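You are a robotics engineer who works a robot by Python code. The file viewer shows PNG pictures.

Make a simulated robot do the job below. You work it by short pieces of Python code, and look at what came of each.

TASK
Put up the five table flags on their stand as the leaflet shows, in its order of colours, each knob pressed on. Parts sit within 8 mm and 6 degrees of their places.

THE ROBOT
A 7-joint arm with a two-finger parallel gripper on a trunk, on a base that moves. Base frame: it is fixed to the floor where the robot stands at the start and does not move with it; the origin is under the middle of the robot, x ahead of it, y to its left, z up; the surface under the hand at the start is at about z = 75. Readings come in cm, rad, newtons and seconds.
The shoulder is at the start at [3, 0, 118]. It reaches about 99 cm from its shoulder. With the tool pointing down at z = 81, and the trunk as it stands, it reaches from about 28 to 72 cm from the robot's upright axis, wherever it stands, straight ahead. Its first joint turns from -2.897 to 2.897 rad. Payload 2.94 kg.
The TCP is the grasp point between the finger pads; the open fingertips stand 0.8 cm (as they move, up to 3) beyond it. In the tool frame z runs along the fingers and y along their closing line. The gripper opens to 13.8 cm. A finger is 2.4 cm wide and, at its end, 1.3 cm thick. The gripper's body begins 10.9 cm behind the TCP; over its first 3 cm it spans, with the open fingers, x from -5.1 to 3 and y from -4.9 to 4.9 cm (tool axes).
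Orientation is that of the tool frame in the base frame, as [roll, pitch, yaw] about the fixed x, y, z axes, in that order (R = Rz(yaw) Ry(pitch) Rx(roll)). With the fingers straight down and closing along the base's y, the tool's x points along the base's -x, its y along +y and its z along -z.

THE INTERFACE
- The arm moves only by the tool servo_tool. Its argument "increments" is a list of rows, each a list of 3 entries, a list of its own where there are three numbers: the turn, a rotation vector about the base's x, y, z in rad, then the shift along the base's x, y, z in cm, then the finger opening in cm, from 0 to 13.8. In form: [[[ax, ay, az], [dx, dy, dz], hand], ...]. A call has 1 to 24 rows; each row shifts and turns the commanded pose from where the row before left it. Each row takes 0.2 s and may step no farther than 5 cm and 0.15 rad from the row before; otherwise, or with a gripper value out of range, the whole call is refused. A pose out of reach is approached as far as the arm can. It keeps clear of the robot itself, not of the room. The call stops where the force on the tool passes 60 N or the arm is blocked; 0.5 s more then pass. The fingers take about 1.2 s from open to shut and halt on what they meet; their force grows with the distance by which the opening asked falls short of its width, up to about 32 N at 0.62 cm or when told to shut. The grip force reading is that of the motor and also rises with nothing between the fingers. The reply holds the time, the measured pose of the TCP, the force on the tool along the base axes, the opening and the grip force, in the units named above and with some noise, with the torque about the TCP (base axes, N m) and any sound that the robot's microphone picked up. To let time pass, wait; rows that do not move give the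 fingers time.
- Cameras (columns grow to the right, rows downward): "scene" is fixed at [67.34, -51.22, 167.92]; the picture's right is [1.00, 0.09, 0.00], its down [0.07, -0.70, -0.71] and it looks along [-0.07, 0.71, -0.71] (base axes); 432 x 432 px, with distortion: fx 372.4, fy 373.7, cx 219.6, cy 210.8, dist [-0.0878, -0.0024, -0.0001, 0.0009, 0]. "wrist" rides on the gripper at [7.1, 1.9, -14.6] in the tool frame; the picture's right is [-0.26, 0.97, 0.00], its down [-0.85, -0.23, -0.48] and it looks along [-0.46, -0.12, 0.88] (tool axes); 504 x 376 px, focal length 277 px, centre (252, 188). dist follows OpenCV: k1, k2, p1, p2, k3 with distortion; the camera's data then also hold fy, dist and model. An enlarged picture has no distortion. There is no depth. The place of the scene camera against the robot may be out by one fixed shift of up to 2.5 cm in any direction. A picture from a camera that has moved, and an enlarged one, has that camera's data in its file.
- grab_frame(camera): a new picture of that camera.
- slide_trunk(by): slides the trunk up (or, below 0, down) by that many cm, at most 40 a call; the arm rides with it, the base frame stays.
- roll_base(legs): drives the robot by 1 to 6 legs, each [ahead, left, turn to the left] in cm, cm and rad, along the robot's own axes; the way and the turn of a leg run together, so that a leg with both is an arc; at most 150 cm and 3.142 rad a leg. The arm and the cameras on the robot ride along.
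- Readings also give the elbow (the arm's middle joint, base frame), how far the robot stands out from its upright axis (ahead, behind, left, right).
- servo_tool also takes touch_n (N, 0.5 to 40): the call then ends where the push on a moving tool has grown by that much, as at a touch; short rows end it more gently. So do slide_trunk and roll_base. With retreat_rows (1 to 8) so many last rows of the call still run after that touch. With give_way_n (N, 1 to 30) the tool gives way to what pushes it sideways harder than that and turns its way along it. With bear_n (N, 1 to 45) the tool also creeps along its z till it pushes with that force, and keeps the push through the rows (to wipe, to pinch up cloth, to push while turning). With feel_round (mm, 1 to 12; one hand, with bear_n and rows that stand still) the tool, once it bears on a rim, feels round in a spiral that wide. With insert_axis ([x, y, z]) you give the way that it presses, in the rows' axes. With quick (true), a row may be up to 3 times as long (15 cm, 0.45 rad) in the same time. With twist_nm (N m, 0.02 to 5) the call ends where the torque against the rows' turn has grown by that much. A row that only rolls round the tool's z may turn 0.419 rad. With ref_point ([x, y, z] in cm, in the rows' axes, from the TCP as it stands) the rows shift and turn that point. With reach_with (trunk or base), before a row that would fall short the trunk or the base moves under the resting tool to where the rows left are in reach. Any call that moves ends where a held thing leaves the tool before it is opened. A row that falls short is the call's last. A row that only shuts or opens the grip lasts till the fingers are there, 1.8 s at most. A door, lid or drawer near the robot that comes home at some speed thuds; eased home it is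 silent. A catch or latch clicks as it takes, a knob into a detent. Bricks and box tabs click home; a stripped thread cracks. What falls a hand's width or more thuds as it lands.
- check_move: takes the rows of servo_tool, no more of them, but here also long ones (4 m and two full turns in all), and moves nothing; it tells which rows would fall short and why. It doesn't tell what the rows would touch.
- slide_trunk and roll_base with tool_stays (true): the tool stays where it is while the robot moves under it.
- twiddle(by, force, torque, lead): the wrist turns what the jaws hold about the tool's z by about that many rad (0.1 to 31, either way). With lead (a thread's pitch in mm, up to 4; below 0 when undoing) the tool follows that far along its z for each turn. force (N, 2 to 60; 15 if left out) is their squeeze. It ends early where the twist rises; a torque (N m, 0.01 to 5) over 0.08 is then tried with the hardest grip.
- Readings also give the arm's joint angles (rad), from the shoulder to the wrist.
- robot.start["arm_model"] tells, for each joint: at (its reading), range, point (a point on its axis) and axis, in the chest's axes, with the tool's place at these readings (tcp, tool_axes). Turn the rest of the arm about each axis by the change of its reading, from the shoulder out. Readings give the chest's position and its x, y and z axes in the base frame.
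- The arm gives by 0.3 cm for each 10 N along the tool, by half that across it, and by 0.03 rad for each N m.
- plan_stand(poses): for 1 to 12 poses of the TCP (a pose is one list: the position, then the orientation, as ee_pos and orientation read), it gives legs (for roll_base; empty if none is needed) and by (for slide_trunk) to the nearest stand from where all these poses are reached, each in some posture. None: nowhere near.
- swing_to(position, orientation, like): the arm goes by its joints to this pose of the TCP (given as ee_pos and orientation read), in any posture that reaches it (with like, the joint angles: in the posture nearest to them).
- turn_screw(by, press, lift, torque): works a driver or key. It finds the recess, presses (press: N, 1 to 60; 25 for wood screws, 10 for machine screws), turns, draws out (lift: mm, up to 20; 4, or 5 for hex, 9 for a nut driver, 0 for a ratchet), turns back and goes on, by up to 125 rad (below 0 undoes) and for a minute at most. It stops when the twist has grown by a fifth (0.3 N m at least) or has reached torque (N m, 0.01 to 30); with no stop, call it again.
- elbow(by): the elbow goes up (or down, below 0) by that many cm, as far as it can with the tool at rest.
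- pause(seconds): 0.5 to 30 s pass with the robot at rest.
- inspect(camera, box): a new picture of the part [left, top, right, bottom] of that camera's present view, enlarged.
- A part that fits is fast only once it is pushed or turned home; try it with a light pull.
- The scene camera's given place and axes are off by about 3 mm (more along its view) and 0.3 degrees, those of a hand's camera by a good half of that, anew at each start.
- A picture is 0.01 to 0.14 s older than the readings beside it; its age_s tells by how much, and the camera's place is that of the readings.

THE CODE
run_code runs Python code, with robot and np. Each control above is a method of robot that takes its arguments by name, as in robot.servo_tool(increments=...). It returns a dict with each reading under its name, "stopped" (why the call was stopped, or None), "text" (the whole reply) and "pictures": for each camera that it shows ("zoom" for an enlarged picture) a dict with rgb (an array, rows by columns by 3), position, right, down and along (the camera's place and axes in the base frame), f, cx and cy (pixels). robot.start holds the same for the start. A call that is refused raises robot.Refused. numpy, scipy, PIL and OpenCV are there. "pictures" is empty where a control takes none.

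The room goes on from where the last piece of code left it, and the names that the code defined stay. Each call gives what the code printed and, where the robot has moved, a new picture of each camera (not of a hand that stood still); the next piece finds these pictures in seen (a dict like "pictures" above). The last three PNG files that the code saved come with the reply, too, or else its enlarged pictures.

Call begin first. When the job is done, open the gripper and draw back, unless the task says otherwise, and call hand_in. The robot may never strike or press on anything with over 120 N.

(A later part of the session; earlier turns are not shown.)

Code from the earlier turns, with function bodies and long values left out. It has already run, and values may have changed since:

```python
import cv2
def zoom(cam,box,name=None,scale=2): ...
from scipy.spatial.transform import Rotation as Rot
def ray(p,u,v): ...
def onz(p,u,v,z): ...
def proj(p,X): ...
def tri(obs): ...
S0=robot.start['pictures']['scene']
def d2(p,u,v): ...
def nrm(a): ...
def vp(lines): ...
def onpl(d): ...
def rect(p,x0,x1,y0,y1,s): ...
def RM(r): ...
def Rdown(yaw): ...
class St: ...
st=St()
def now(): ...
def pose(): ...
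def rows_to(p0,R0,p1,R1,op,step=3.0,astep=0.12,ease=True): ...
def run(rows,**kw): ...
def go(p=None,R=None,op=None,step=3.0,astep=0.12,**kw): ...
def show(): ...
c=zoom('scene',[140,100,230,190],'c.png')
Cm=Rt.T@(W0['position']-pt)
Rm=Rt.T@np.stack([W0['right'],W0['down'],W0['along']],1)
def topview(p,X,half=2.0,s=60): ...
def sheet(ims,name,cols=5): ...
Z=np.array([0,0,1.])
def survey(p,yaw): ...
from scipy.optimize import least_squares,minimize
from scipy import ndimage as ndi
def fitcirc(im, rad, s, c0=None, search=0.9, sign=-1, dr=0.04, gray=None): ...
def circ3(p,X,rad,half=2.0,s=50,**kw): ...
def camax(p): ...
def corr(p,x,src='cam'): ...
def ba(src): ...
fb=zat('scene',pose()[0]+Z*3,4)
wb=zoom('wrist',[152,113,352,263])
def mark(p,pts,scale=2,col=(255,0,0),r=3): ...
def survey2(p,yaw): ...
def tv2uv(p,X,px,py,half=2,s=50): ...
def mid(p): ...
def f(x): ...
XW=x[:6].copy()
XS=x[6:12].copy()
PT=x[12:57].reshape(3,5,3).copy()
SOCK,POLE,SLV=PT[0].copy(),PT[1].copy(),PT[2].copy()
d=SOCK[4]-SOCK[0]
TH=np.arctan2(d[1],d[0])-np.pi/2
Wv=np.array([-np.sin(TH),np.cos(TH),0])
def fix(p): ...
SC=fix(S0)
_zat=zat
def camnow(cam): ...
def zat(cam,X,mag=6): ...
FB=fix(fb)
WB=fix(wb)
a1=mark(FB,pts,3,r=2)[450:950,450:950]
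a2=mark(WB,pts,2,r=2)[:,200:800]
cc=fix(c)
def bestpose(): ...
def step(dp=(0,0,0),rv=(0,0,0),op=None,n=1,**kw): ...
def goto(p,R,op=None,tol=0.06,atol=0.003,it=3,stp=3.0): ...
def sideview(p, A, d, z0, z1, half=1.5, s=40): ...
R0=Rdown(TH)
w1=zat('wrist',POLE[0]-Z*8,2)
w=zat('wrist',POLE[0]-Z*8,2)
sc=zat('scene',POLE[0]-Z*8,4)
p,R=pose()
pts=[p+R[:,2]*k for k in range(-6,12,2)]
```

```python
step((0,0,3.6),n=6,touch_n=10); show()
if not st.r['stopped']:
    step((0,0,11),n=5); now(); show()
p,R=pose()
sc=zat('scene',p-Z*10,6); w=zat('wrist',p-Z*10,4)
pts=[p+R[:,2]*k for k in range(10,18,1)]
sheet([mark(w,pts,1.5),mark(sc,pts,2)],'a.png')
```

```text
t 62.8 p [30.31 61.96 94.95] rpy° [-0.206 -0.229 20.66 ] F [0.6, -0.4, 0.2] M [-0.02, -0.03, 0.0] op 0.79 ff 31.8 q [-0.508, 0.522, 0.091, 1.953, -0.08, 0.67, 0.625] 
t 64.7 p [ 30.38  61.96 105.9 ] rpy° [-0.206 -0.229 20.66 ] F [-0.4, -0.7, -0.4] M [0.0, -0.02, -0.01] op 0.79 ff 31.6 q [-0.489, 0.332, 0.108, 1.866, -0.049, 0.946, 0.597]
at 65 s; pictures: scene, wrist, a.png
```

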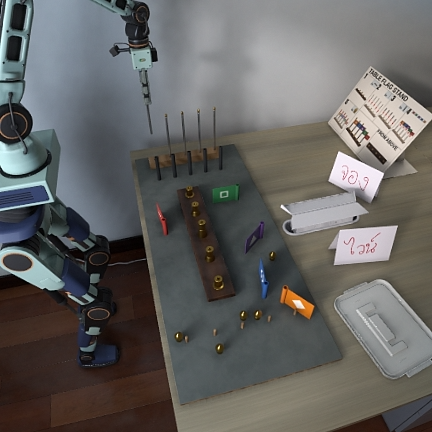

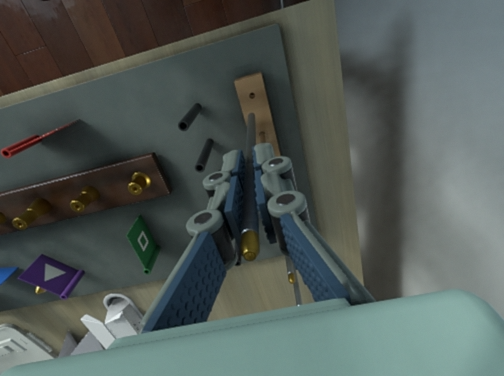

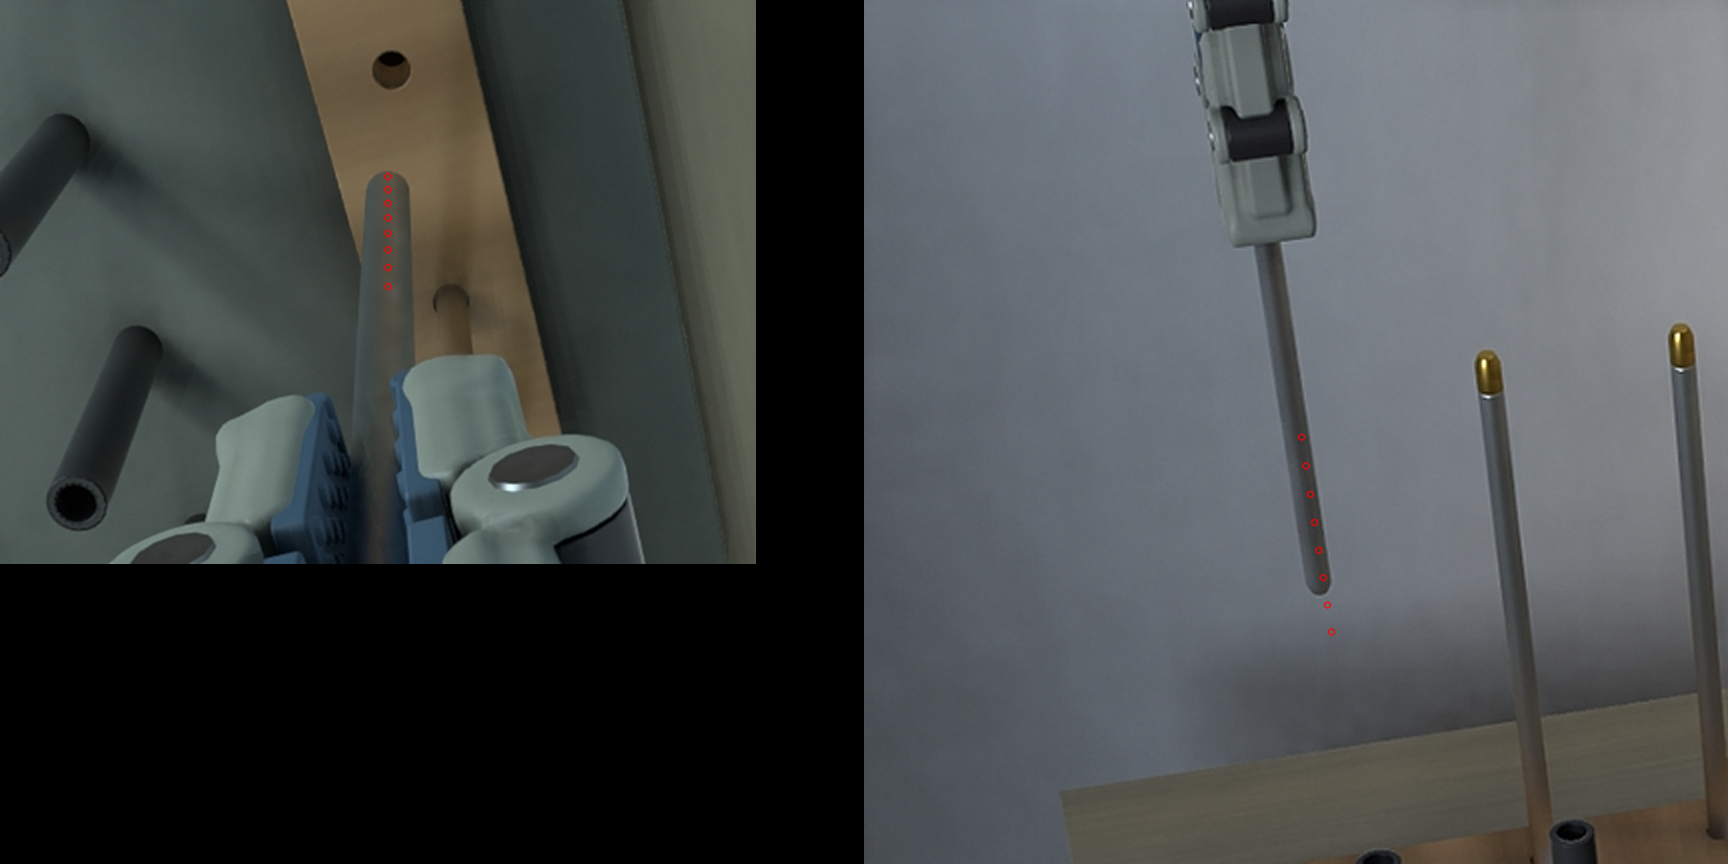

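```python
def rodfit(p,A,r,z0,z1,search=0.6,d=Z,s=40,maxtilt=0.06,zlo=None,zhi=None,half=1.6):
    zlo=z0-3 if zlo is None else zlo; zhi=z1 if zhi is None else zhi
    im,e,ts,xs=sideview(p,A,d,zlo,zhi,half,s)
    g=ndi.gaussian_filter(im.astype(float),(3,0.8,0)); gx=np.sqrt((np.gradient(g,axis=1)**2).sum(2)); gx=gx/(gx+4)
    rows=np.where((ts>=z0)&(ts<=z1))[0][::2]; tt=ts[rows]; tm=(z0+z1)/2
    def score(o,k,rr=r):
        c_=(np.asarray(o)[...,None]+np.asarray(k)[...,None]*(tt-tm)+half)*s; rw=np.broadcast_to(rows,c_.shape)
        return (ndi.map_coordinates(gx,[rw,c_-rr*s],order=1)+ndi.map_coordinates(gx,[rw,c_+rr*s],order=1)).mean(-1)
    Og,Kg=np.meshgrid(np.arange(-search,search,0.02),np.arange(-maxtilt,maxtilt+1e-9,0.04/(z1-z0))); scs=score(Og,Kg); j=np.unravel_index(scs.argmax(),scs.shape)
    m=minimize(lambda q:-score(q[0],q[1],q[2]),[Og[j],Kg[j],r],method='Nelder-Mead',options=dict(initial_simplex=np.array([Og[j],Kg[j],r])+np.array([[0,0,0],[.02,0,0],[0,.004,0],[0,0,.02]]),xatol=1e-4,fatol=1e-5)); o,k,rr=m.x
    im=im.copy()
    for i in range(0,len(ts),6):
        if z0<=ts[i]<=z1:
            for sg in(-1,1):
                xx=int(round((o+k*(ts[i]-tm)+sg*rr+half)*s))
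                if 0<=xx<im.shape[1]: im[i,xx]=(255,0,255)
    return dict(e=e,o=o-k*tm,k=k,r=rr,sc=-m.fun,im=im)   # offset at t=0, slope
def solve2(a,b,key):
    M=np.array([a['e'][:2],b['e'][:2]]); return np.r_[np.linalg.solve(M,[a[key],b[key]]),0]
def polemeas(i,gap,show_=True):
    out={};ims=[]
    for cam,mag,top in(('wrist',5,7.5),('scene',6,10)):
        p=zat(cam,SOCK[i]+Z*4,mag)
        P,R_,e,im=circ3(p,SOCK[i],1.1,search=0.5,dr=0.06)
        f_=rodfit(p,P,0.39,gap+0.8,gap+top,zlo=-2); out[cam]=f_; ims+=[im,f_['im']]
        print(cam,'sock',P-SOCK[i],round(R_,3),'o %.3f k %.4f r %.3f sc %.2f'%(f_['o'],f_['k'],f_['r'],f_['sc']))
    off=solve2(out['wrist'],out['scene'],'o'); k=solve2(out['wrist'],out['scene'],'k'); print('offset',off,'tilt°',np.degrees(k))
    if show_: sheet(ims,'a.png')
    return off,k,ims
LT=15.5
go(np.array([SOCK[0][0],SOCK[0][1],106]),R0)
goto(SOCK[0]+Z*(LT+1.0),R0,stp=2); show()
off,k,ims=polemeas(0,1.0)
```

```text
goto err [-0.004 -0.029 -0.096] [-0.044 -0.093 -0.025] it 2
t 74.4 p [60.43  7.59 97.36] rpy° [ 0.149  0.115 20.718] F [-0.5, 0.1, 0.3] M [-0.02, 0.0, 0.03] op 0.79 ff 32.0 q [0.541, 0.836, -0.18, 1.285, 0.155, 1.037, -0.766] 
wrist sock [ 0.049 -0.06   0.   ] 1.078 o -0.214 k 0.0042 r 0.405 sc 1.53
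scene sock [ 0.002 -0.009  0.   ] 1.101 o -0.200 k 0.0047 r 0.400 sc 1.33
offset [-0.22   0.198  0.   ] tilt° [ 0.293 -0.22   0.   ]
at 74 s; pictures: scene, wrist, a.png
```

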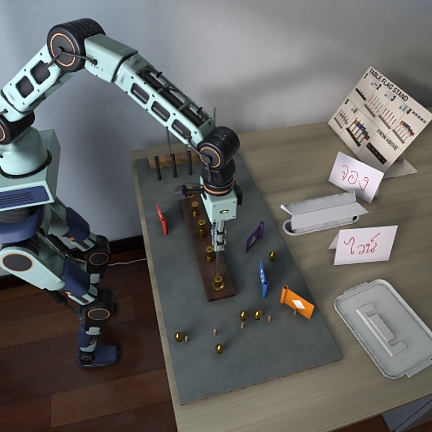

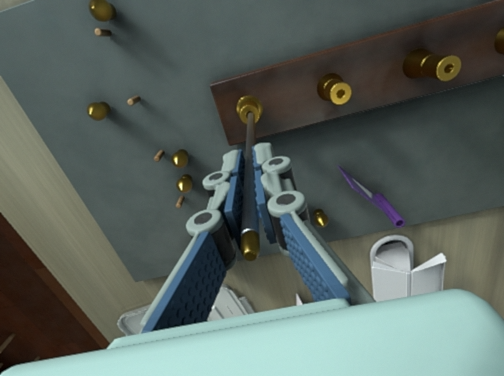

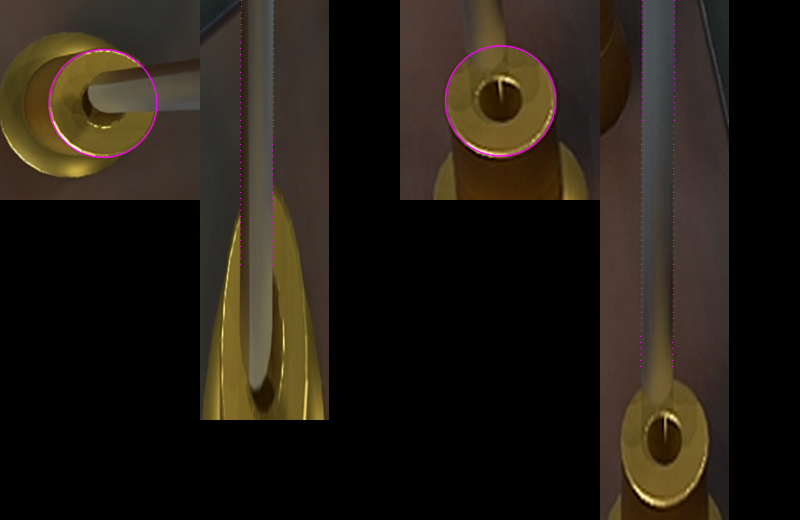

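```python
for it in range(4):
    step(-off); now()
    off,k,ims=polemeas(0,1.0)
    if np.linalg.norm(off)<0.04: break
show()
```

```text
wrist sock [0.037 0.    0.   ] 1.078 o 0.027 k 0.0047 r 0.391 sc 1.54
scene sock [ 0.001 -0.012  0.   ] 1.1 o 0.053 k 0.0049 r 0.402 sc 1.44
offset [ 0.056 -0.021  0.   ] tilt° [ 0.306 -0.24   0.   ]
wrist sock [ 0.068 -0.031  0.   ] 1.073 o 0.050 k 0.0000 r 0.400 sc 1.58
scene sock [ 0.001 -0.014  0.   ] 1.1 o -0.015 k 0.0064 r 0.405 sc 1.40
offset [-0.01  -0.051  0.   ] tilt° [0.364 0.04  0.   ]
wrist sock [ 0.063 -0.032  0.   ] 1.073 o 0.050 k 0.0000 r 0.400 sc 1.54
scene sock [ 0.001 -0.015  0.   ] 1.099 o -0.016 k 0.0063 r 0.405 sc 1.42
offset [-0.011 -0.052  0.   ] tilt° [0.357 0.039 0.   ]
wrist sock [ 0.009 -0.078  0.   ] 1.076 o -0.050 k 0.0000 r 0.400 sc 1.52
scene sock [ 0.002 -0.014  0.   ] 1.1 o -0.016 k 0.0061 r 0.404 sc 1.42
offset [-0.02   0.048  0.   ] tilt° [0.349 0.032 0.   ]
t 78.3 p [60.66  7.38 97.24] rpy° [ 0.149  0.115 20.718] F [0.9, 0.2, 0.6] M [-0.01, -0.01, -0.02] op 0.79 ff 31.8 q [0.543, 0.843, -0.178, 1.272, 0.155, 1.042, -0.766]
at 78 s; pictures: scene, wrist, a.png
```

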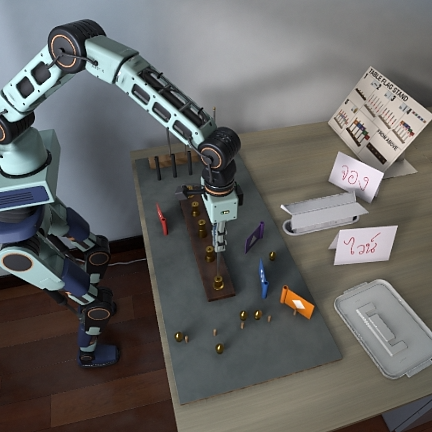

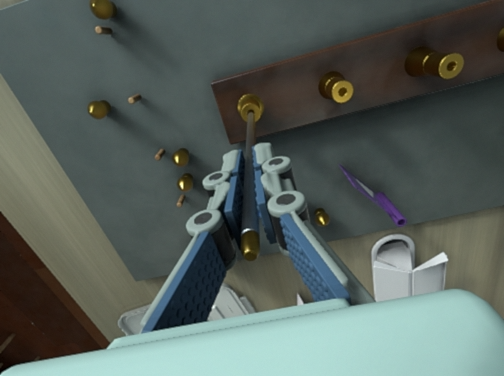

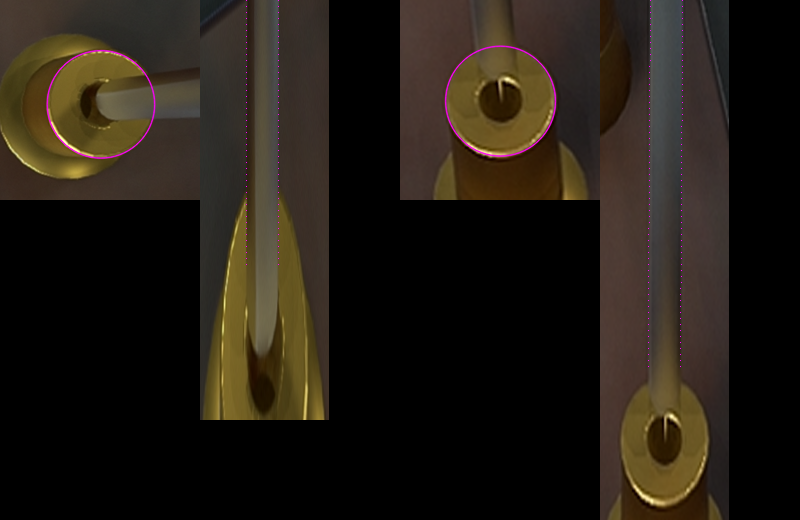

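```python
step((0,-0.02,0))
step((0,0,-2.4),n=10,touch_n=6); show(); print(st.r['text'])
if not st.r['stopped']:
    step((0,0,-2.4),n=16,touch_n=6); show(); print(st.r['text'])
now(); show()
```

```text
t 81.1 p [60.72  7.44 94.91] rpy° [ 0.149  0.115 20.718] F [1.0, 0.4, 0.1] M [-0.01, -0.02, 0.0] op 0.79 ff 32.3 q [0.546, 0.878, -0.173, 1.281, 0.159, 1.0, -0.768] 
t: 81.1
ee_pos: [60.72, 7.44, 94.91]
orientation: [3.139, -0.002, -2.78]
force: [1.0, 0.4, 0.1]
moment: [-0.01, -0.02, 0.0]
opening: 0.79
finger_force: 32.3
joint angles: [0.546, 0.878, -0.173, 1.281, 0.159, 1.0, -0.768]
elbow: [32.02, 19.16, 138.36]
joints allow a turn about the tool's z of: [4.189, -2.793]
trunk travel left (down, up): [-40.0, 5.4]
robot x, y, heading: [-0.15, 24.68, 0.339]
stands out: [56.7, 28.3, 28.3, 41.9]
chest position: [-0.07, 25.03, 117.92]
chest axes: [[0.9436, 0.3312, -0.0001], [-0.3312, 0.9436, 0.0], [0.0001, 0.0, 1.0]]
STOP: stopped in row 13: the force on the tool changed by as much as was asked; the commanded pose now lies on the row's line, as far along as the tool got
t 84.2 p [60.79  7.53 93.54] rpy° [ 0.149  0.115 20.718] F [-0.4, 0.2, 1.5] M [-0.02, -0.01, -0.03] op 0.79 ff 31.9 q [0.548, 0.897, -0.169, 1.285, 0.161, 0.976, -0.77] 
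t: 84.2
ee_pos: [60.79, 7.53, 93.54]
orientation: [3.139, -0.002, -2.78]
force: [-0.4, 0.2, 1.5]
moment: [-0.02, -0.01, -0.03]
opening: 0.79
finger_force: 31.9
joint angles: [0.548, 0.897, -0.169, 1.285, 0.161, 0.976, -0.77]
elbow: [31.73, 19.16, 137.68]
joints allow a turn about the tool's z of: [4.189, -2.793]
trunk travel left (down, up): [-40.0, 5.4]
robot x, y, heading: [-0.15, 24.68, 0.339]
stands out: [56.7, 28.3, 28.3, 41.9]
chest position: [-0.08, 25.03, 117.91]
chest axes: [[0.9436, 0.3312, 0.0], [-0.3312, 0.9436, 0.0], [0.0, 0.0, 1.0]]
stopped in row 13: the force on the tool changed by as much as was asked; the commanded pose now lies on the row's line, as far along as the tool got
t 84.7 p [60.79  7.53 93.54] rpy° [ 0.149  0.115 20.718] F [0.4, 0.3, -0.2] M [-0.01, 0.01, -0.01] op 0.79 ff 31.6 q [0.548, 0.897, -0.169, 1.286, 0.161, 0.976, -0.77]
at 85 s; pictures: scene, wrist
```

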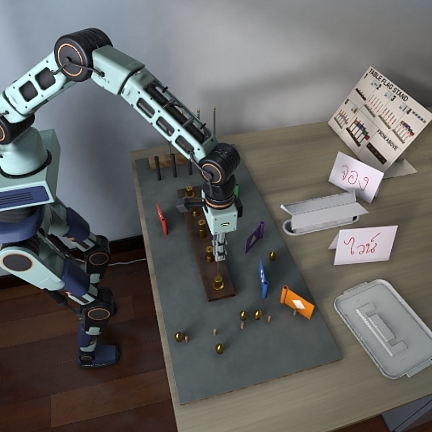

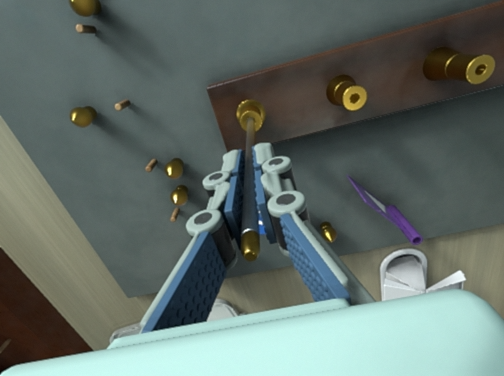

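```python
for k_ in range(6):
    step((0,0,-0.12)); now(); show()
    if st.r['force'][2]>14: break
print([l for l in st.r['text'].split('\n')[-3:]])
```

```text
t 85.5 p [60.79  7.53 93.54] rpy° [ 0.149  0.115 20.718] F [0.0, -1.0, 2.4] M [-0.01, 0.02, -0.01] op 0.79 ff 31.8 q [0.548, 0.897, -0.169, 1.285, 0.161, 0.976, -0.77] 
t 86.4 p [60.78  7.53 93.53] rpy° [ 0.034  0.115 20.718] F [-0.9, -0.1, 6.3] M [0.0, 0.05, -0.02] op 0.79 ff 31.6 q [0.548, 0.899, -0.169, 1.285, 0.161, 0.976, -0.77] 
t 87.3 p [60.79  7.53 93.53] rpy° [ 0.034  0.057 20.718] F [-0.2, -0.8, 8.2] M [0.03, 0.07, -0.01] op 0.79 ff 32.1 q [0.548, 0.899, -0.169, 1.283, 0.161, 0.976, -0.77] 
t 88.2 p [60.8   7.52 93.53] rpy° [ 0.034  0.057 20.718] F [-1.3, -0.5, 9.7] M [0.03, 0.06, 0.01] op 0.79 ff 32.0 q [0.548, 0.901, -0.169, 1.283, 0.161, 0.976, -0.77] 
t 89.1 p [60.81  7.52 93.53] rpy° [ 0.034  0.057 20.718] F [-0.3, 0.0, 11.7] M [0.04, 0.08, -0.01] op 0.79 ff 31.4 q [0.548, 0.901, -0.169, 1.281, 0.161, 0.976, -0.77] 
t 90.0 p [60.78  7.5  93.53] rpy° [ 0.091 -0.115 20.66 ] F [-0.2, -0.7, 13.4] M [0.06, 0.07, 0.0] op 0.79 ff 32.3 q [0.55, 0.899, -0.168, 1.285, 0.162, 0.97, -0.771] 
['stands out: [56.6, 28.3, 28.3, 41.9]', 'chest position: [-0.07, 24.93, 117.83]', 'chest axes: [[0.9436, 0.3312, 0.0011], [-0.3312, 0.9436, -0.0008], [-0.0013, 0.0004, 1.0]]']
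at 90 s; pictures: scene, wrist
```

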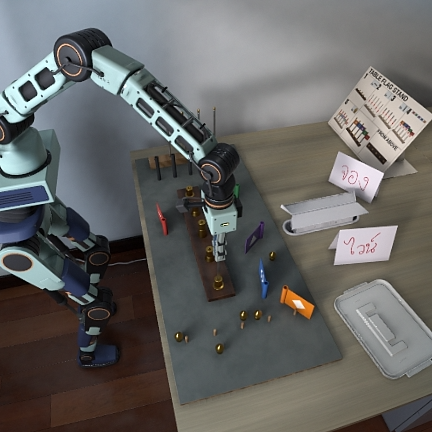

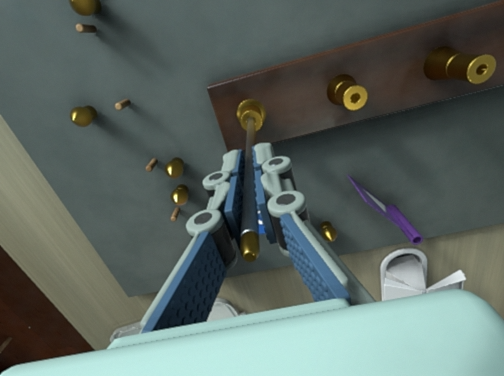

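```python
step((0,0,0.65),n=2); now(); show()
step(op=3.5); show()
step((0,0,12),n=6); now(); show()
def standmeas(i,z0=1.5,z1=17,r=0.4,wr=True):
    ims=[];out={}
    for cam,mag in(('wrist',3),('scene',5)):
        p=zat(cam,SOCK[i]+Z*11,mag)
        f_=rodfit(p,SOCK[i],r,z0,z1,zlo=-2,zhi=21,s=30); out[cam]=f_; ims.append(f_['im']); print(cam,'o %.3f k %.4f r %.3f sc %.2f'%(f_['o'],f_['k'],f_['r'],f_['sc']))
    off=solve2(out['wrist'],out['scene'],'o'); k=solve2(out['wrist'],out['scene'],'k'); print('offset',off,'tilt°',np.degrees(k)); return off,k,ims
off,k,ims=standmeas(0); sheet(ims,'a.png')
```

```text
t 91.2 p [60.78  7.5  93.54] rpy° [ 0.091  0.    20.66 ] F [0.6, -0.5, 2.1] M [0.01, -0.06, 0.0] op 0.79 ff 31.7 q [0.55, 0.895, -0.168, 1.288, 0.161, 0.97, -0.77] 
t 92.0 p [60.75  7.46 93.36] rpy° [ 0.091  0.    20.66 ] F [0.7, 0.1, -0.1] M [0.0, -0.01, 0.03] op 3.45 ff 0.0 q [0.55, 0.897, -0.168, 1.29, 0.161, 0.969, -0.771] 
t 94.2 p [ 60.57   7.43 105.34] rpy° [ 0.091  0.    20.66 ] F [-0.1, 0.7, 0.3] M [-0.03, 0.0, 0.0] op 3.45 ff 0.0 q [0.546, 0.75, -0.18, 1.196, 0.133, 1.206, -0.75] 
wrist o 0.033 k -0.0000 r 0.400 sc 1.36
scene o 0.000 k -0.0000 r 0.400 sc 1.56
offset [ 0.003 -0.033  0.   ] tilt° [-0.  0.  0.]
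at 94 s; pictures: scene, wrist, a.png
```

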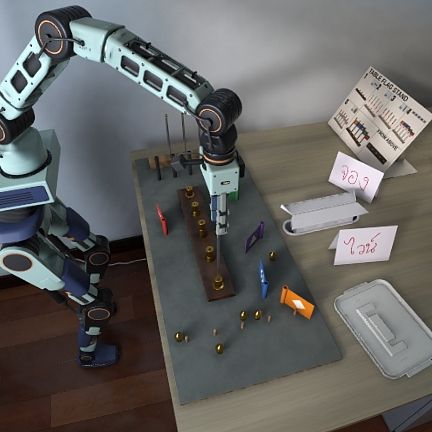

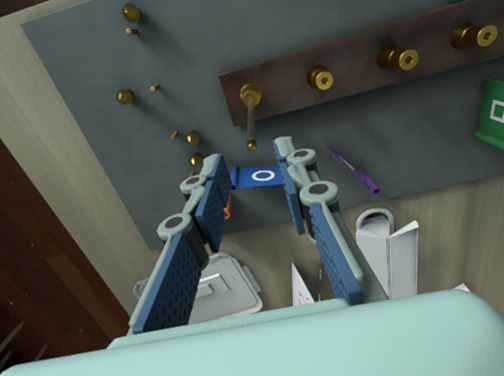

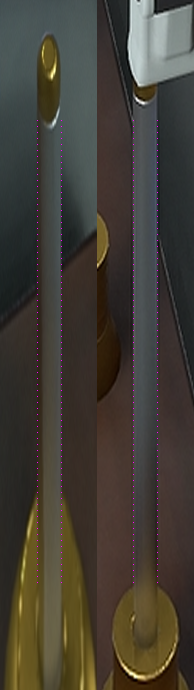

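```python
def rodfit(p,A,r,z0,z1,search=0.6,d=Z,s=40,maxtilt=0.06,zlo=None,zhi=None,half=1.6):
    zlo=z0-3 if zlo is None else zlo; zhi=z1 if zhi is None else zhi
    im,e,ts,xs=sideview(p,A,d,zlo,zhi,half,s)
    g=ndi.gaussian_filter(im.astype(float),(3,0.8,0)); gx=np.sqrt((np.gradient(g,axis=1)**2).sum(2)); gx=gx/(gx+4); gx=ndi.spline_filter(gx,3)
    rows=np.where((ts>=z0)&(ts<=z1))[0][::2]; tt=ts[rows]; tm=(z0+z1)/2
    def score(o,k,rr=r):
        c_=(np.asarray(o)[...,None]+np.asarray(k)[...,None]*(tt-tm)+half)*s; rw=np.broadcast_to(rows,c_.shape)
        return (ndi.map_coordinates(gx,[rw,c_-rr*s],order=3,prefilter=False)+ndi.map_coordinates(gx,[rw,c_+rr*s],order=3,prefilter=False)).mean(-1)
    Og,Kg=np.meshgrid(np.arange(-search,search,0.02),np.arange(-maxtilt,maxtilt+1e-9,0.04/(z1-z0))); scs=score(Og,Kg); j=np.unravel_index(scs.argmax(),scs.shape)
    m=minimize(lambda q:-score(q[0],q[1],q[2]),[Og[j],Kg[j],r],method='Nelder-Mead',options=dict(initial_simplex=np.array([Og[j],Kg[j],r])+np.array([[0,0,0],[.02,0,0],[0,.004,0],[0,0,.02]]),xatol=1e-4,fatol=1e-5)); o,k,rr=m.x
    im=im.copy()
    for i in range(0,len(ts),6):
        if z0<=ts[i]<=z1:
            for sg in(-1,1):
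                xx=int(round((o+k*(ts[i]-tm)+sg*rr+half)*s))
                if 0<=xx<im.shape[1]: im[i,xx]=(255,0,255)
    return dict(e=e,o=o-k*tm,k=k,r=rr,sc=-m.fun,im=im)
def at(X,z): return np.array([X[0],X[1],z],float)
def chk():
    if st.r['stopped']: raise RuntimeError(st.r['stopped'])
def pickpole(j):
    go(at(pose()[0],108),R0,op=3.5); chk()
    go(at(POLE[j],108),R0); chk()
    goto(POLE[j]+Z*4.5,R0,it=1); chk()
    goto(POLE[j]-Z*6.5,R0,stp=1.5,it=2); chk()
    step(op=1.6); step(op=0); now(); show()
    assert 0.6<st.r['opening']<0.95
    step((0,0,3.6),n=6,touch_n=10); chk()
    step((0,0,11),n=5); chk()
def hoverpole(i):
    p=pose()[0]; go(p-Wv*7,R0); chk()
    go(at(SOCK[i],106),R0); chk()
    goto(SOCK[i]+Z*(LT+1.0),R0,stp=2,it=1); chk()
    off,k,ims=polemeas(i,1.0)
    for it in range(4):
        if np.linalg.norm(off)<0.05 or np.linalg.norm(off)>0.8: break
        step(-off*(1 if it==0 else 0.7)); now()
        off,k,ims=polemeas(i,1.0)
    show(); return off
pickpole(1); off=hoverpole(1)
```

```text
goto err [0.006 0.02  0.032] [-0.152  0.022  0.221] it 0
goto err [-0.021  0.097 -0.025] [-0.083 -0.052 -0.246] it 1
t 108.3 p [36.05 63.97 91.36] rpy° [ 0.206 -0.115 20.489] F [0.3, 0.3, -0.2] M [0.01, -0.01, 0.01] op 0.79 ff 31.1 q [-0.471, 0.693, 0.058, 1.763, -0.054, 0.686, 0.539] 
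goto err [-0.033  0.044  0.001] [ 0.113 -0.082 -0.142] it 0
wrist sock [ 0.105 -0.053  0.   ] 1.076 o -0.076 k -0.0015 r 0.400 sc 1.56
scene sock [-0.009  0.01   0.   ] 1.104 o -0.129 k 0.0029 r 0.393 sc 1.47
offset [-0.139  0.064  0.   ] tilt° [0.157 0.097 0.   ]
wrist sock [ 0.028 -0.004  0.   ] 1.072 o 0.022 k -0.0018 r 0.396 sc 1.54
scene sock [-0.008  0.007  0.   ] 1.104 o -0.043 k 0.0035 r 0.401 sc 1.42
offset [-0.039 -0.025  0.   ] tilt° [0.186 0.121 0.   ]
t 119.8 p [57.11 16.64 98.71] rpy° [-0.034  0.172 20.832] F [0.0, -0.9, -0.7] M [-0.03, -0.01, -0.03] op 0.79 ff 31.7 q [0.412, 0.674, -0.14, 1.541, 0.106, 0.935, -0.609]
at 120 s; pictures: scene, wrist, a.png
```

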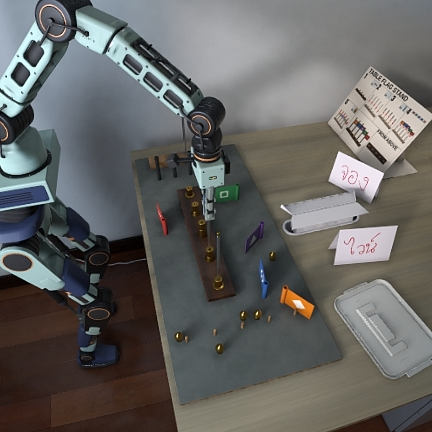

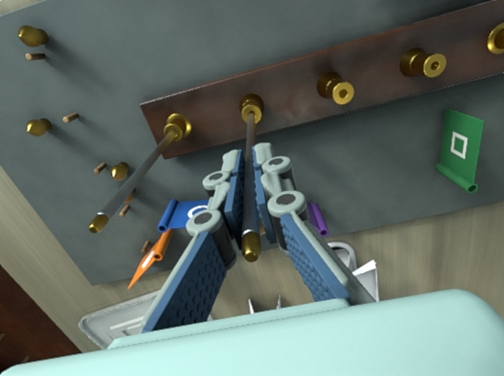

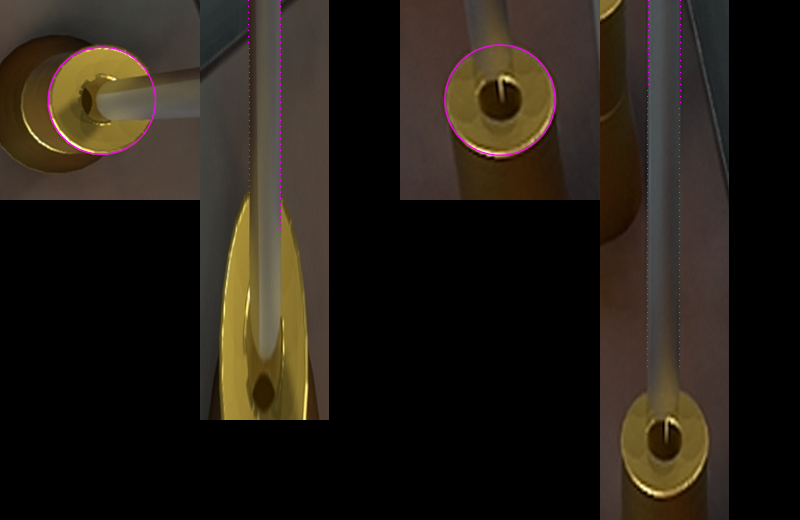

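```python
def insertpole(i):
    step((0,0,-2.4),n=10,touch_n=6); show()
    if not st.r['stopped']: step((0,0,-2.4),n=16,touch_n=8); show()
    now(); dep=SOCK[i][2]-(pose()[0][2]-LT); print('depth',dep)
    assert dep>2.5
    step(op=3.5); step((0,0,12),n=6); chk(); now()
    off,k,ims=standmeas(i); sheet(ims,'b.png')
insertpole(1)
```

```text
t 122.2 p [57.16 16.65 96.36] rpy° [-0.034  0.115 20.832] F [-0.3, 0.1, -1.1] M [-0.01, 0.01, -0.01] op 0.79 ff 31.9 q [0.412, 0.71, -0.134, 1.555, 0.112, 0.887, -0.611] 
STOP: stopped in row 13: the force on the tool changed by as much as was asked; the commanded pose now lies on the row's line, as far along as the tool got
t 125.3 p [57.12 16.64 95.03] rpy° [-0.034  0.115 20.832] F [0.2, 0.8, 0.4] M [0.0, -0.03, -0.04] op 0.79 ff 31.3 q [0.415, 0.731, -0.131, 1.56, 0.113, 0.859, -0.613] 
depth 2.6832646922858885
wrist o 0.042 k 0.0043 r 0.374 sc 1.41
scene o 0.042 k 0.0325 r 0.405 sc 1.55
offset [ 0.047 -0.037  0.   ] tilt° [ 1.889 -0.059  0.   ]
at 129 s; pictures: scene, wrist, b.png
```

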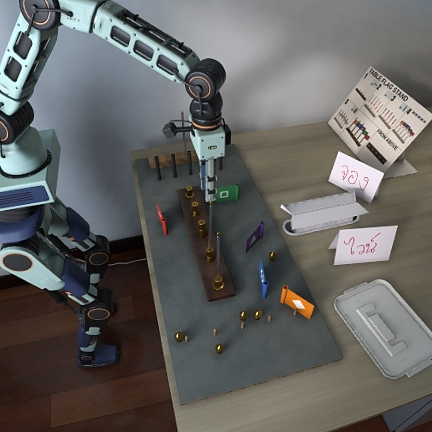

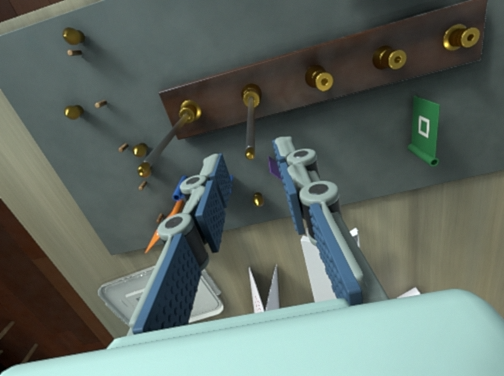

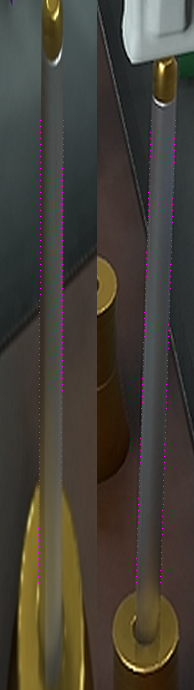

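```python
def Rtilt(k,R): # turn R so that the tool's axis lies along (kx,ky,1)
    d=nrm(np.array([k[0],k[1],1.])); return Rot.from_rotvec(np.cross(Z,d)).as_matrix()@R
i=1; hgt=12.75
goto(SOCK[i]+off+k*hgt+Z*hgt,Rtilt(k,R0),stp=1.5,it=2); chk()
step(op=1.6); step(op=0); now(); show()
goto(SOCK[i]+Z*(hgt+0.15),R0,stp=0.15,it=2); now(); show()
off,k,ims=polemeas(i,1.0)
```

```text
goto err [-0.085 -0.027  0.062] [ 0.115 -0.049 -0.157] it 1
t 134.7 p [57.03 16.71 95.09] rpy° [-0.034  0.172 20.832] F [0.5, -0.1, 0.7] M [-0.02, 0.0, 0.01] op 0.79 ff 32.0 q [0.421, 0.73, -0.124, 1.562, 0.106, 0.859, -0.607] 
goto err [ 0.027  0.078 -0.111] [ 0.203  0.015 -0.133] it 1
t 138.4 p [57.11 16.61 95.25] rpy° [-0.149  0.057 20.718] F [0.4, -0.2, 0.4] M [-0.07, -0.09, -0.02] op 0.79 ff 31.7 q [0.419, 0.724, -0.124, 1.564, 0.105, 0.86, -0.606] 
wrist sock [ 0.007 -0.128  0.   ] 1.07 o -0.046 k -0.0178 r 0.393 sc 1.43
scene sock [-0.009  0.007  0.   ] 1.103 o 0.015 k 0.0213 r 0.402 sc 1.12
offset [0.008 0.047 0.   ] tilt° [1.082 1.106 0.   ]
at 138 s; pictures: scene, wrist, a.png
```

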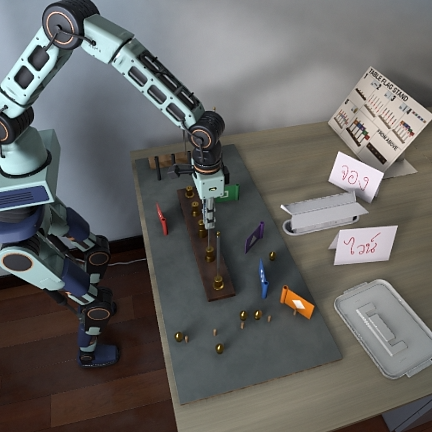

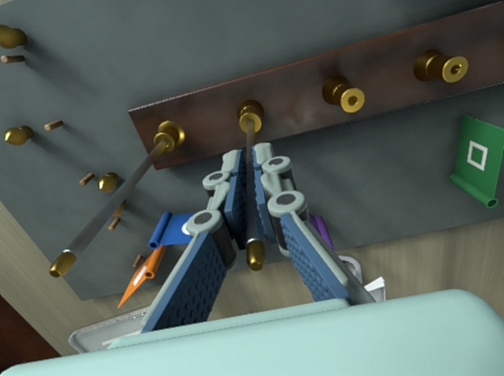

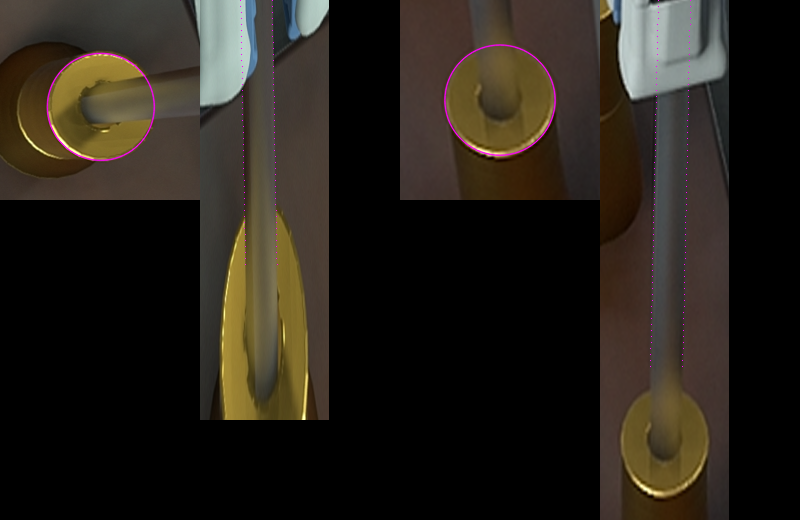

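```python
def pivot(P,rv,n=2):
    p=pose()[0]; dp=P+Rot.from_rotvec(rv).apply(p-P)-p; step(dp,rv,n=n)
def inmeas(i,z0=1.0,zw=5.0,zs=8.0):
    out={};ims=[]
    for cam,mag,top in(('wrist',5,zw),('scene',6,zs)):
        p=zat(cam,SOCK[i]+Z*4,mag)
        P,R_,e,im=circ3(p,SOCK[i],1.1,search=0.5,dr=0.06)
        f_=rodfit(p,P,0.4,z0,top,zlo=-2,zhi=9); out[cam]=f_; ims+=[im,f_['im']]
    off=solve2(out['wrist'],out['scene'],'o'); k=solve2(out['wrist'],out['scene'],'k'); print('offset',off,'tilt°',np.degrees(k)); sheet(ims,'a.png')
    return off,k
off,k=inmeas(1)
pivot(SOCK[1]-Z*1.4,np.cross(k,Z)); now(); show()
off,k=inmeas(1)
for k_ in range(10):
    step((0,0,-0.15)); now(); show()
    if 'click' in st.r['text']: print(st.r['text'])
    if st.r['force'][2]>14: break
off,k=inmeas(1)
```

```text
offset [0.008 0.059 0.   ] tilt° [1.065 0.924 0.   ]
t 139.5 p [56.61 16.47 95.11] rpy° [ 0.435 -1.318 20.718] F [-0.3, -0.4, -0.7] M [-0.01, -0.12, -0.02] op 0.79 ff 31.9 q [0.44, 0.709, -0.112, 1.595, 0.12, 0.831, -0.63] 
offset [-0.042  0.037  0.   ] tilt° [0.094 0.107 0.   ]
t 140.4 p [56.63 16.49 95.16] rpy° [ 0.435 -1.203 20.718] F [-0.1, 0.1, 0.0] M [-0.04, -0.05, 0.02] op 0.79 ff 31.5 q [0.44, 0.71, -0.112, 1.593, 0.12, 0.831, -0.63] 
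t 141.3 p [56.69 16.45 94.94] rpy° [ 0.492 -1.203 20.718] F [0.7, -0.9, 3.2] M [-0.14, -0.02, 0.0] op 0.79 ff 31.0 q [0.442, 0.714, -0.11, 1.592, 0.122, 0.831, -0.632] 
t 142.2 p [56.69 16.48 94.94] rpy° [ 0.435 -1.203 20.775] F [0.4, -1.2, 4.0] M [-0.11, 0.02, -0.01] op 0.79 ff 31.7 q [0.44, 0.714, -0.112, 1.592, 0.12, 0.829, -0.63] 
t 143.1 p [56.7  16.45 94.94] rpy° [ 0.492 -1.146 20.775] F [-1.0, -0.6, 8.9] M [-0.13, 0.06, 0.0] op 0.79 ff 31.9 q [0.443, 0.716, -0.11, 1.59, 0.122, 0.831, -0.634] 
t 144.0 p [56.73 16.43 94.94] rpy° [ 0.664 -1.375 20.832] F [0.3, -0.9, 11.4] M [-0.06, 0.03, 0.02] op 0.79 ff 31.9 q [0.445, 0.717, -0.108, 1.588, 0.124, 0.831, -0.635] 
t 145.1 p [56.82 16.42 94.92] rpy° [ 0.55  -1.49  20.832] F [-0.1, -0.7, 14.4] M [-0.07, -0.02, 0.01] op 0.79 ff 31.3 q [0.445, 0.716, -0.108, 1.592, 0.126, 0.826, -0.635] 
offset [-0.017  0.053  0.   ] tilt° [0.458 0.021 0.   ]
at 145 s; pictures: scene, wrist, a.png
```

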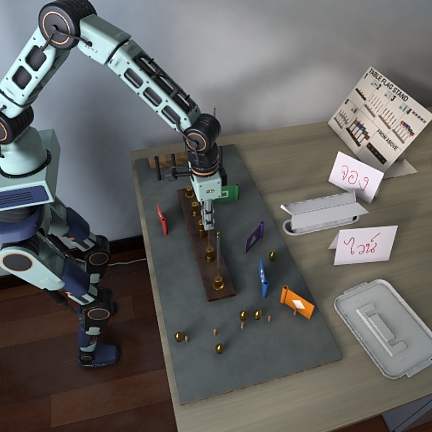

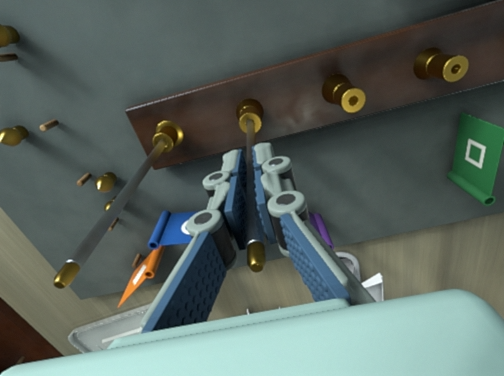

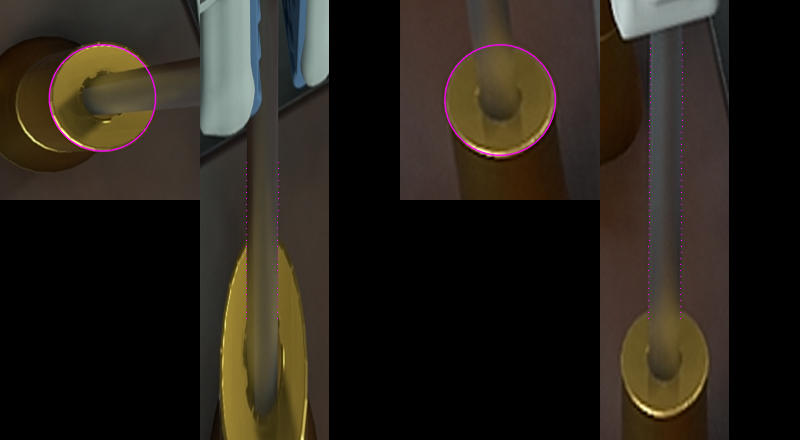

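```python
step((0,0,0.7),n=2); now(); show()
for k_ in range(4):
    step((0,0,0.15)); now(); show()
    if st.r['force'][2]<-3.5: break
off,k=inmeas(1)
```

```text
t 146.2 p [56.88 16.45 94.93] rpy° [ 0.492 -1.146 20.718] F [0.2, -0.9, 0.0] M [-0.1, -0.1, 0.03] op 0.79 ff 32.0 q [0.443, 0.716, -0.108, 1.59, 0.124, 0.831, -0.632] 
t 147.3 p [56.84 16.48 95.16] rpy° [ 0.55  -1.318 20.718] F [0.2, -0.8, 0.4] M [-0.03, -0.01, -0.05] op 0.79 ff 31.6 q [0.443, 0.714, -0.108, 1.588, 0.124, 0.834, -0.634] 
t 148.4 p [56.75 16.52 95.33] rpy° [ 0.492 -1.318 20.832] F [0.2, -0.2, -0.6] M [-0.07, -0.14, 0.01] op 0.79 ff 31.2 q [0.445, 0.707, -0.108, 1.593, 0.124, 0.834, -0.634] 
t 149.3 p [56.77 16.59 95.42] rpy° [ 0.378 -1.146 20.718] F [1.3, -0.8, -0.6] M [-0.17, -0.06, 0.02] op 0.79 ff 32.0 q [0.44, 0.705, -0.11, 1.592, 0.12, 0.836, -0.63] 
t 150.3 p [56.81 16.53 95.49] rpy° [ 0.722 -1.318 20.718] F [0.2, -0.7, -0.1] M [-0.12, -0.06, 0.0] op 0.79 ff 31.9 q [0.442, 0.705, -0.11, 1.588, 0.122, 0.841, -0.632] 
offset [-0.015  0.059  0.   ] tilt° [ 0.446 -0.006  0.   ]
at 150 s; pictures: scene, wrist, a.png
```

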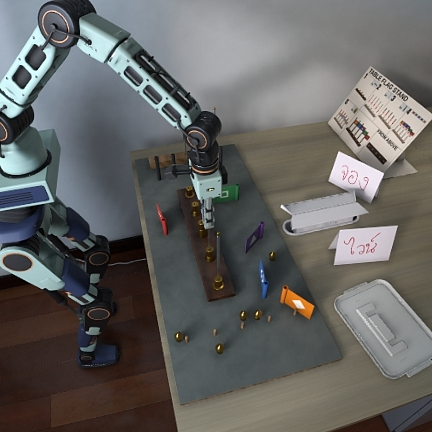

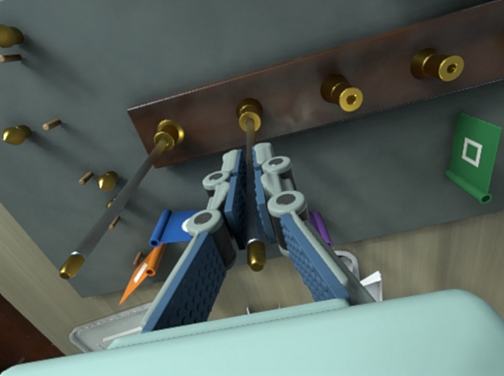

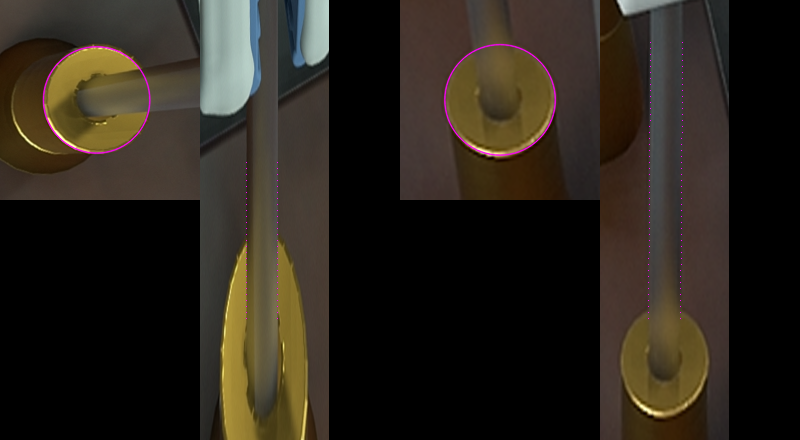

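```python
step((0,0,-1.0),n=8,touch_n=6); now(); step((-0.08,-0.03,-0.12)); now(); show()
step(op=1.4); step(op=3.5); step((0,0,12),n=6); chk(); now()
off,k,ims=standmeas(1); sheet(ims,'b.png')
pickpole(2); off=hoverpole(2)
```

```text
STOP: stopped in row 8: the force on the tool changed by as much as was asked; the commanded pose now lies on the row's line, as far along as the tool got
t 154.2 p [56.7  16.54 94.89] rpy° [ 0.378 -1.375 20.832] F [1.0, 0.2, 2.3] M [0.0, -0.13, 0.0] op 0.79 ff 32.0 q [0.443, 0.71, -0.108, 1.6, 0.122, 0.82, -0.634] 
wrist o 0.037 k -0.0003 r 0.392 sc 1.40
scene o -0.037 k -0.0009 r 0.401 sc 1.56
offset [-0.032 -0.041  0.   ] tilt° [-0.053  0.01   0.   ]
goto err [-0.045 -0.063  0.04 ] [-0.037  0.389 -0.108] it 0
goto err [ 0.043 -0.017  0.051] [ 0.005  0.259 -0.052] it 1
t 171.1 p [41.63 66.13 91.32] rpy° [-0.034 -0.229 20.66 ] F [0.5, -0.9, -0.3] M [-0.04, 0.0, -0.01] op 0.79 ff 32.0 q [-0.436, 0.806, 0.045, 1.538, -0.049, 0.796, 0.478] 
goto err [0.057 0.055 0.037] [-0.328 -0.131 -0.141] it 0
wrist sock [-0.042  0.039  0.   ] 1.058 o -0.049 k 0.0024 r 0.397 sc 1.61
scene sock [0.002 0.007 0.   ] 1.107 o -0.160 k 0.0039 r 0.395 sc 1.32
offset [-0.167  0.03   0.   ] tilt° [ 0.246 -0.112  0.   ]
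wrist sock [0.066 0.03  0.   ] 1.067 o -0.034 k 0.0013 r 0.388 sc 1.63
scene sock [0.002 0.004 0.   ] 1.107 o -0.015 k 0.0066 r 0.398 sc 1.33
offset [-0.02   0.032  0.   ] tilt° [ 0.388 -0.032  0.   ]
t 181.7 p [ 53.73  25.77 100.1 ] rpy° [ 0.435  0.    20.718] F [0.4, 0.0, -0.8] M [-0.01, -0.03, 0.02] op 0.79 ff 32.3 q [0.291, 0.552, -0.072, 1.707, 0.056, 0.89, -0.414]
at 182 s; pictures: scene, wrist, b.png, a.png
```

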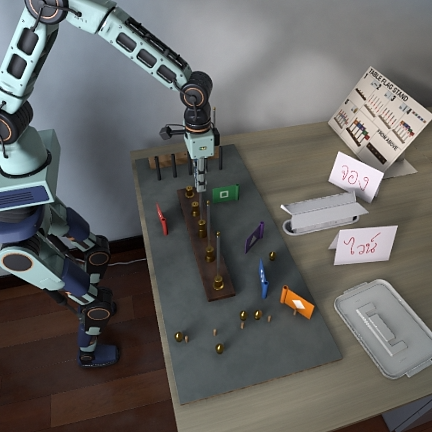

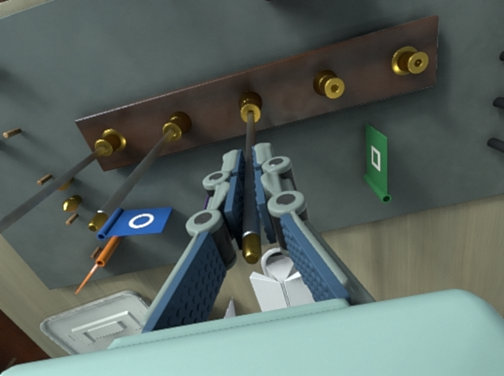

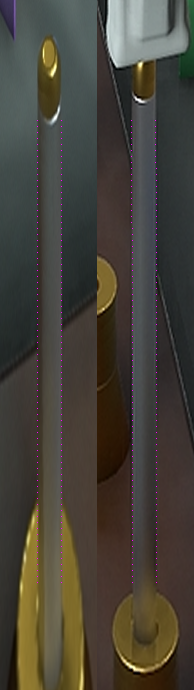

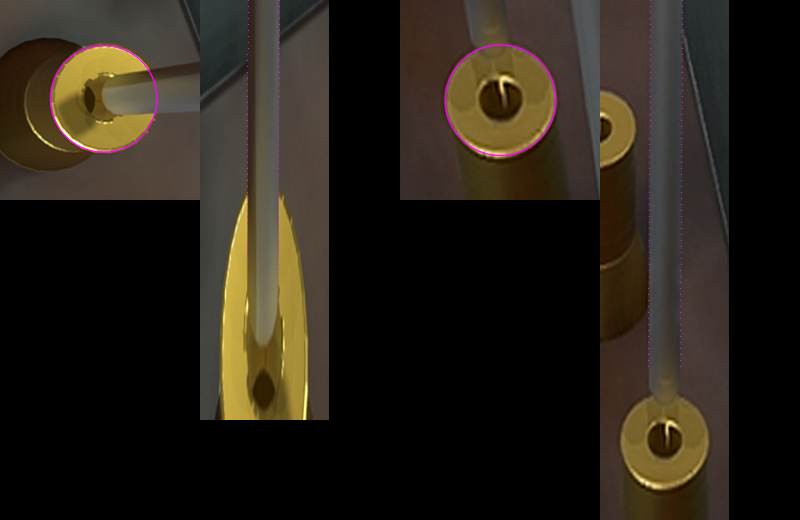

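```python
def insertpole(i):
    step((0,0,-2.4),n=10,touch_n=6); show()
    if not st.r['stopped']: step((0,0,-2.4),n=16,touch_n=8)
    now(); dep=SOCK[i][2]-(pose()[0][2]-LT); print('depth',dep)
    assert dep>2.5
    step((0,0,-0.15)); now(); show()
    off,k=inmeas(i)
    if np.linalg.norm(k)>0.005: step(-k*12); now(); off,k=inmeas(i)
    step(op=1.4); step(op=3.5); step((0,0,12),n=6); chk(); now()
    off,k,ims=standmeas(i); sheet(ims,'b.png')
insertpole(2)
pickpole(3); off=hoverpole(3)
```

```text
t 184.1 p [53.84 25.72 97.81] rpy° [ 0.435  0.    20.718] F [-0.5, 1.1, 0.0] M [-0.06, 0.01, -0.03] op 0.79 ff 31.8 q [0.293, 0.59, -0.068, 1.721, 0.059, 0.838, -0.415] 
STOP: stopped in row 14: the force on the tool changed by as much as was asked; the commanded pose now lies on the row's line, as far along as the tool got
depth 2.804877951388306
t 188.8 p [53.77 25.72 96.31] rpy° [ 0.378  0.115 20.832] F [0.0, 0.3, 4.3] M [-0.01, 0.0, -0.01] op 0.79 ff 32.0 q [0.295, 0.616, -0.066, 1.726, 0.061, 0.805, -0.417] 
offset [0.026 0.035 0.   ] tilt° [ 0.379 -0.108  0.   ]
offset [0.013 0.024 0.   ] tilt° [ 0.249 -0.228  0.   ]
wrist o -0.032 k -0.0014 r 0.397 sc 1.52
scene o -0.032 k -0.0011 r 0.397 sc 1.42
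offset [-0.037  0.028  0.   ] tilt° [-0.074  0.071  0.   ]
goto err [0.082 0.047 0.099] [ 0.036 -0.249  0.366] it 0
goto err [0.027 0.031 0.046] [-0.004  0.301 -0.133] it 1
t 206.3 p [47.19 68.25 91.32] rpy° [ 0.034 -0.286 20.775] F [0.2, 0.3, 0.1] M [0.0, 0.01, 0.02] op 0.83 ff 32.2 q [-0.401, 0.937, 0.042, 1.269, -0.044, 0.934, 0.426] 
goto err [-0.054  0.042  0.111] [ 0.064 -0.039  0.238] it 0
wrist sock [ 0.027 -0.061  0.   ] 1.064 o -0.066 k -0.0028 r 0.389 sc 1.61
scene sock [-0.013  0.02   0.   ] 1.105 o -0.055 k 0.0044 r 0.398 sc 1.24
offset [-0.068  0.061  0.   ] tilt° [0.223 0.177 0.   ]
wrist sock [ 0.06  -0.018  0.   ] 1.065 o 0.017 k -0.0020 r 0.389 sc 1.56
scene sock [-0.013  0.022  0.   ] 1.105 o -0.065 k 0.0045 r 0.399 sc 1.26
offset [-0.062 -0.023  0.   ] tilt° [0.238 0.136 0.   ]
wrist sock [ 0.008 -0.05   0.   ] 1.065 o 0.026 k -0.0019 r 0.382 sc 1.58
scene sock [-0.013  0.021  0.   ] 1.105 o 0.037 k 0.0045 r 0.394 sc 1.29
offset [ 0.042 -0.022  0.   ] tilt° [0.238 0.13  0.   ]
t 217.3 p [50.32 34.93 98.79] rpy° [ 0.091  0.057 20.374] F [-0.3, 0.6, -0.6] M [-0.01, 0.02, 0.03] op 0.83 ff 32.3 q [0.127, 0.513, -0.03, 1.82, 0.019, 0.81, -0.185]
at 217 s; pictures: scene, wrist, b.png, a.png
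```

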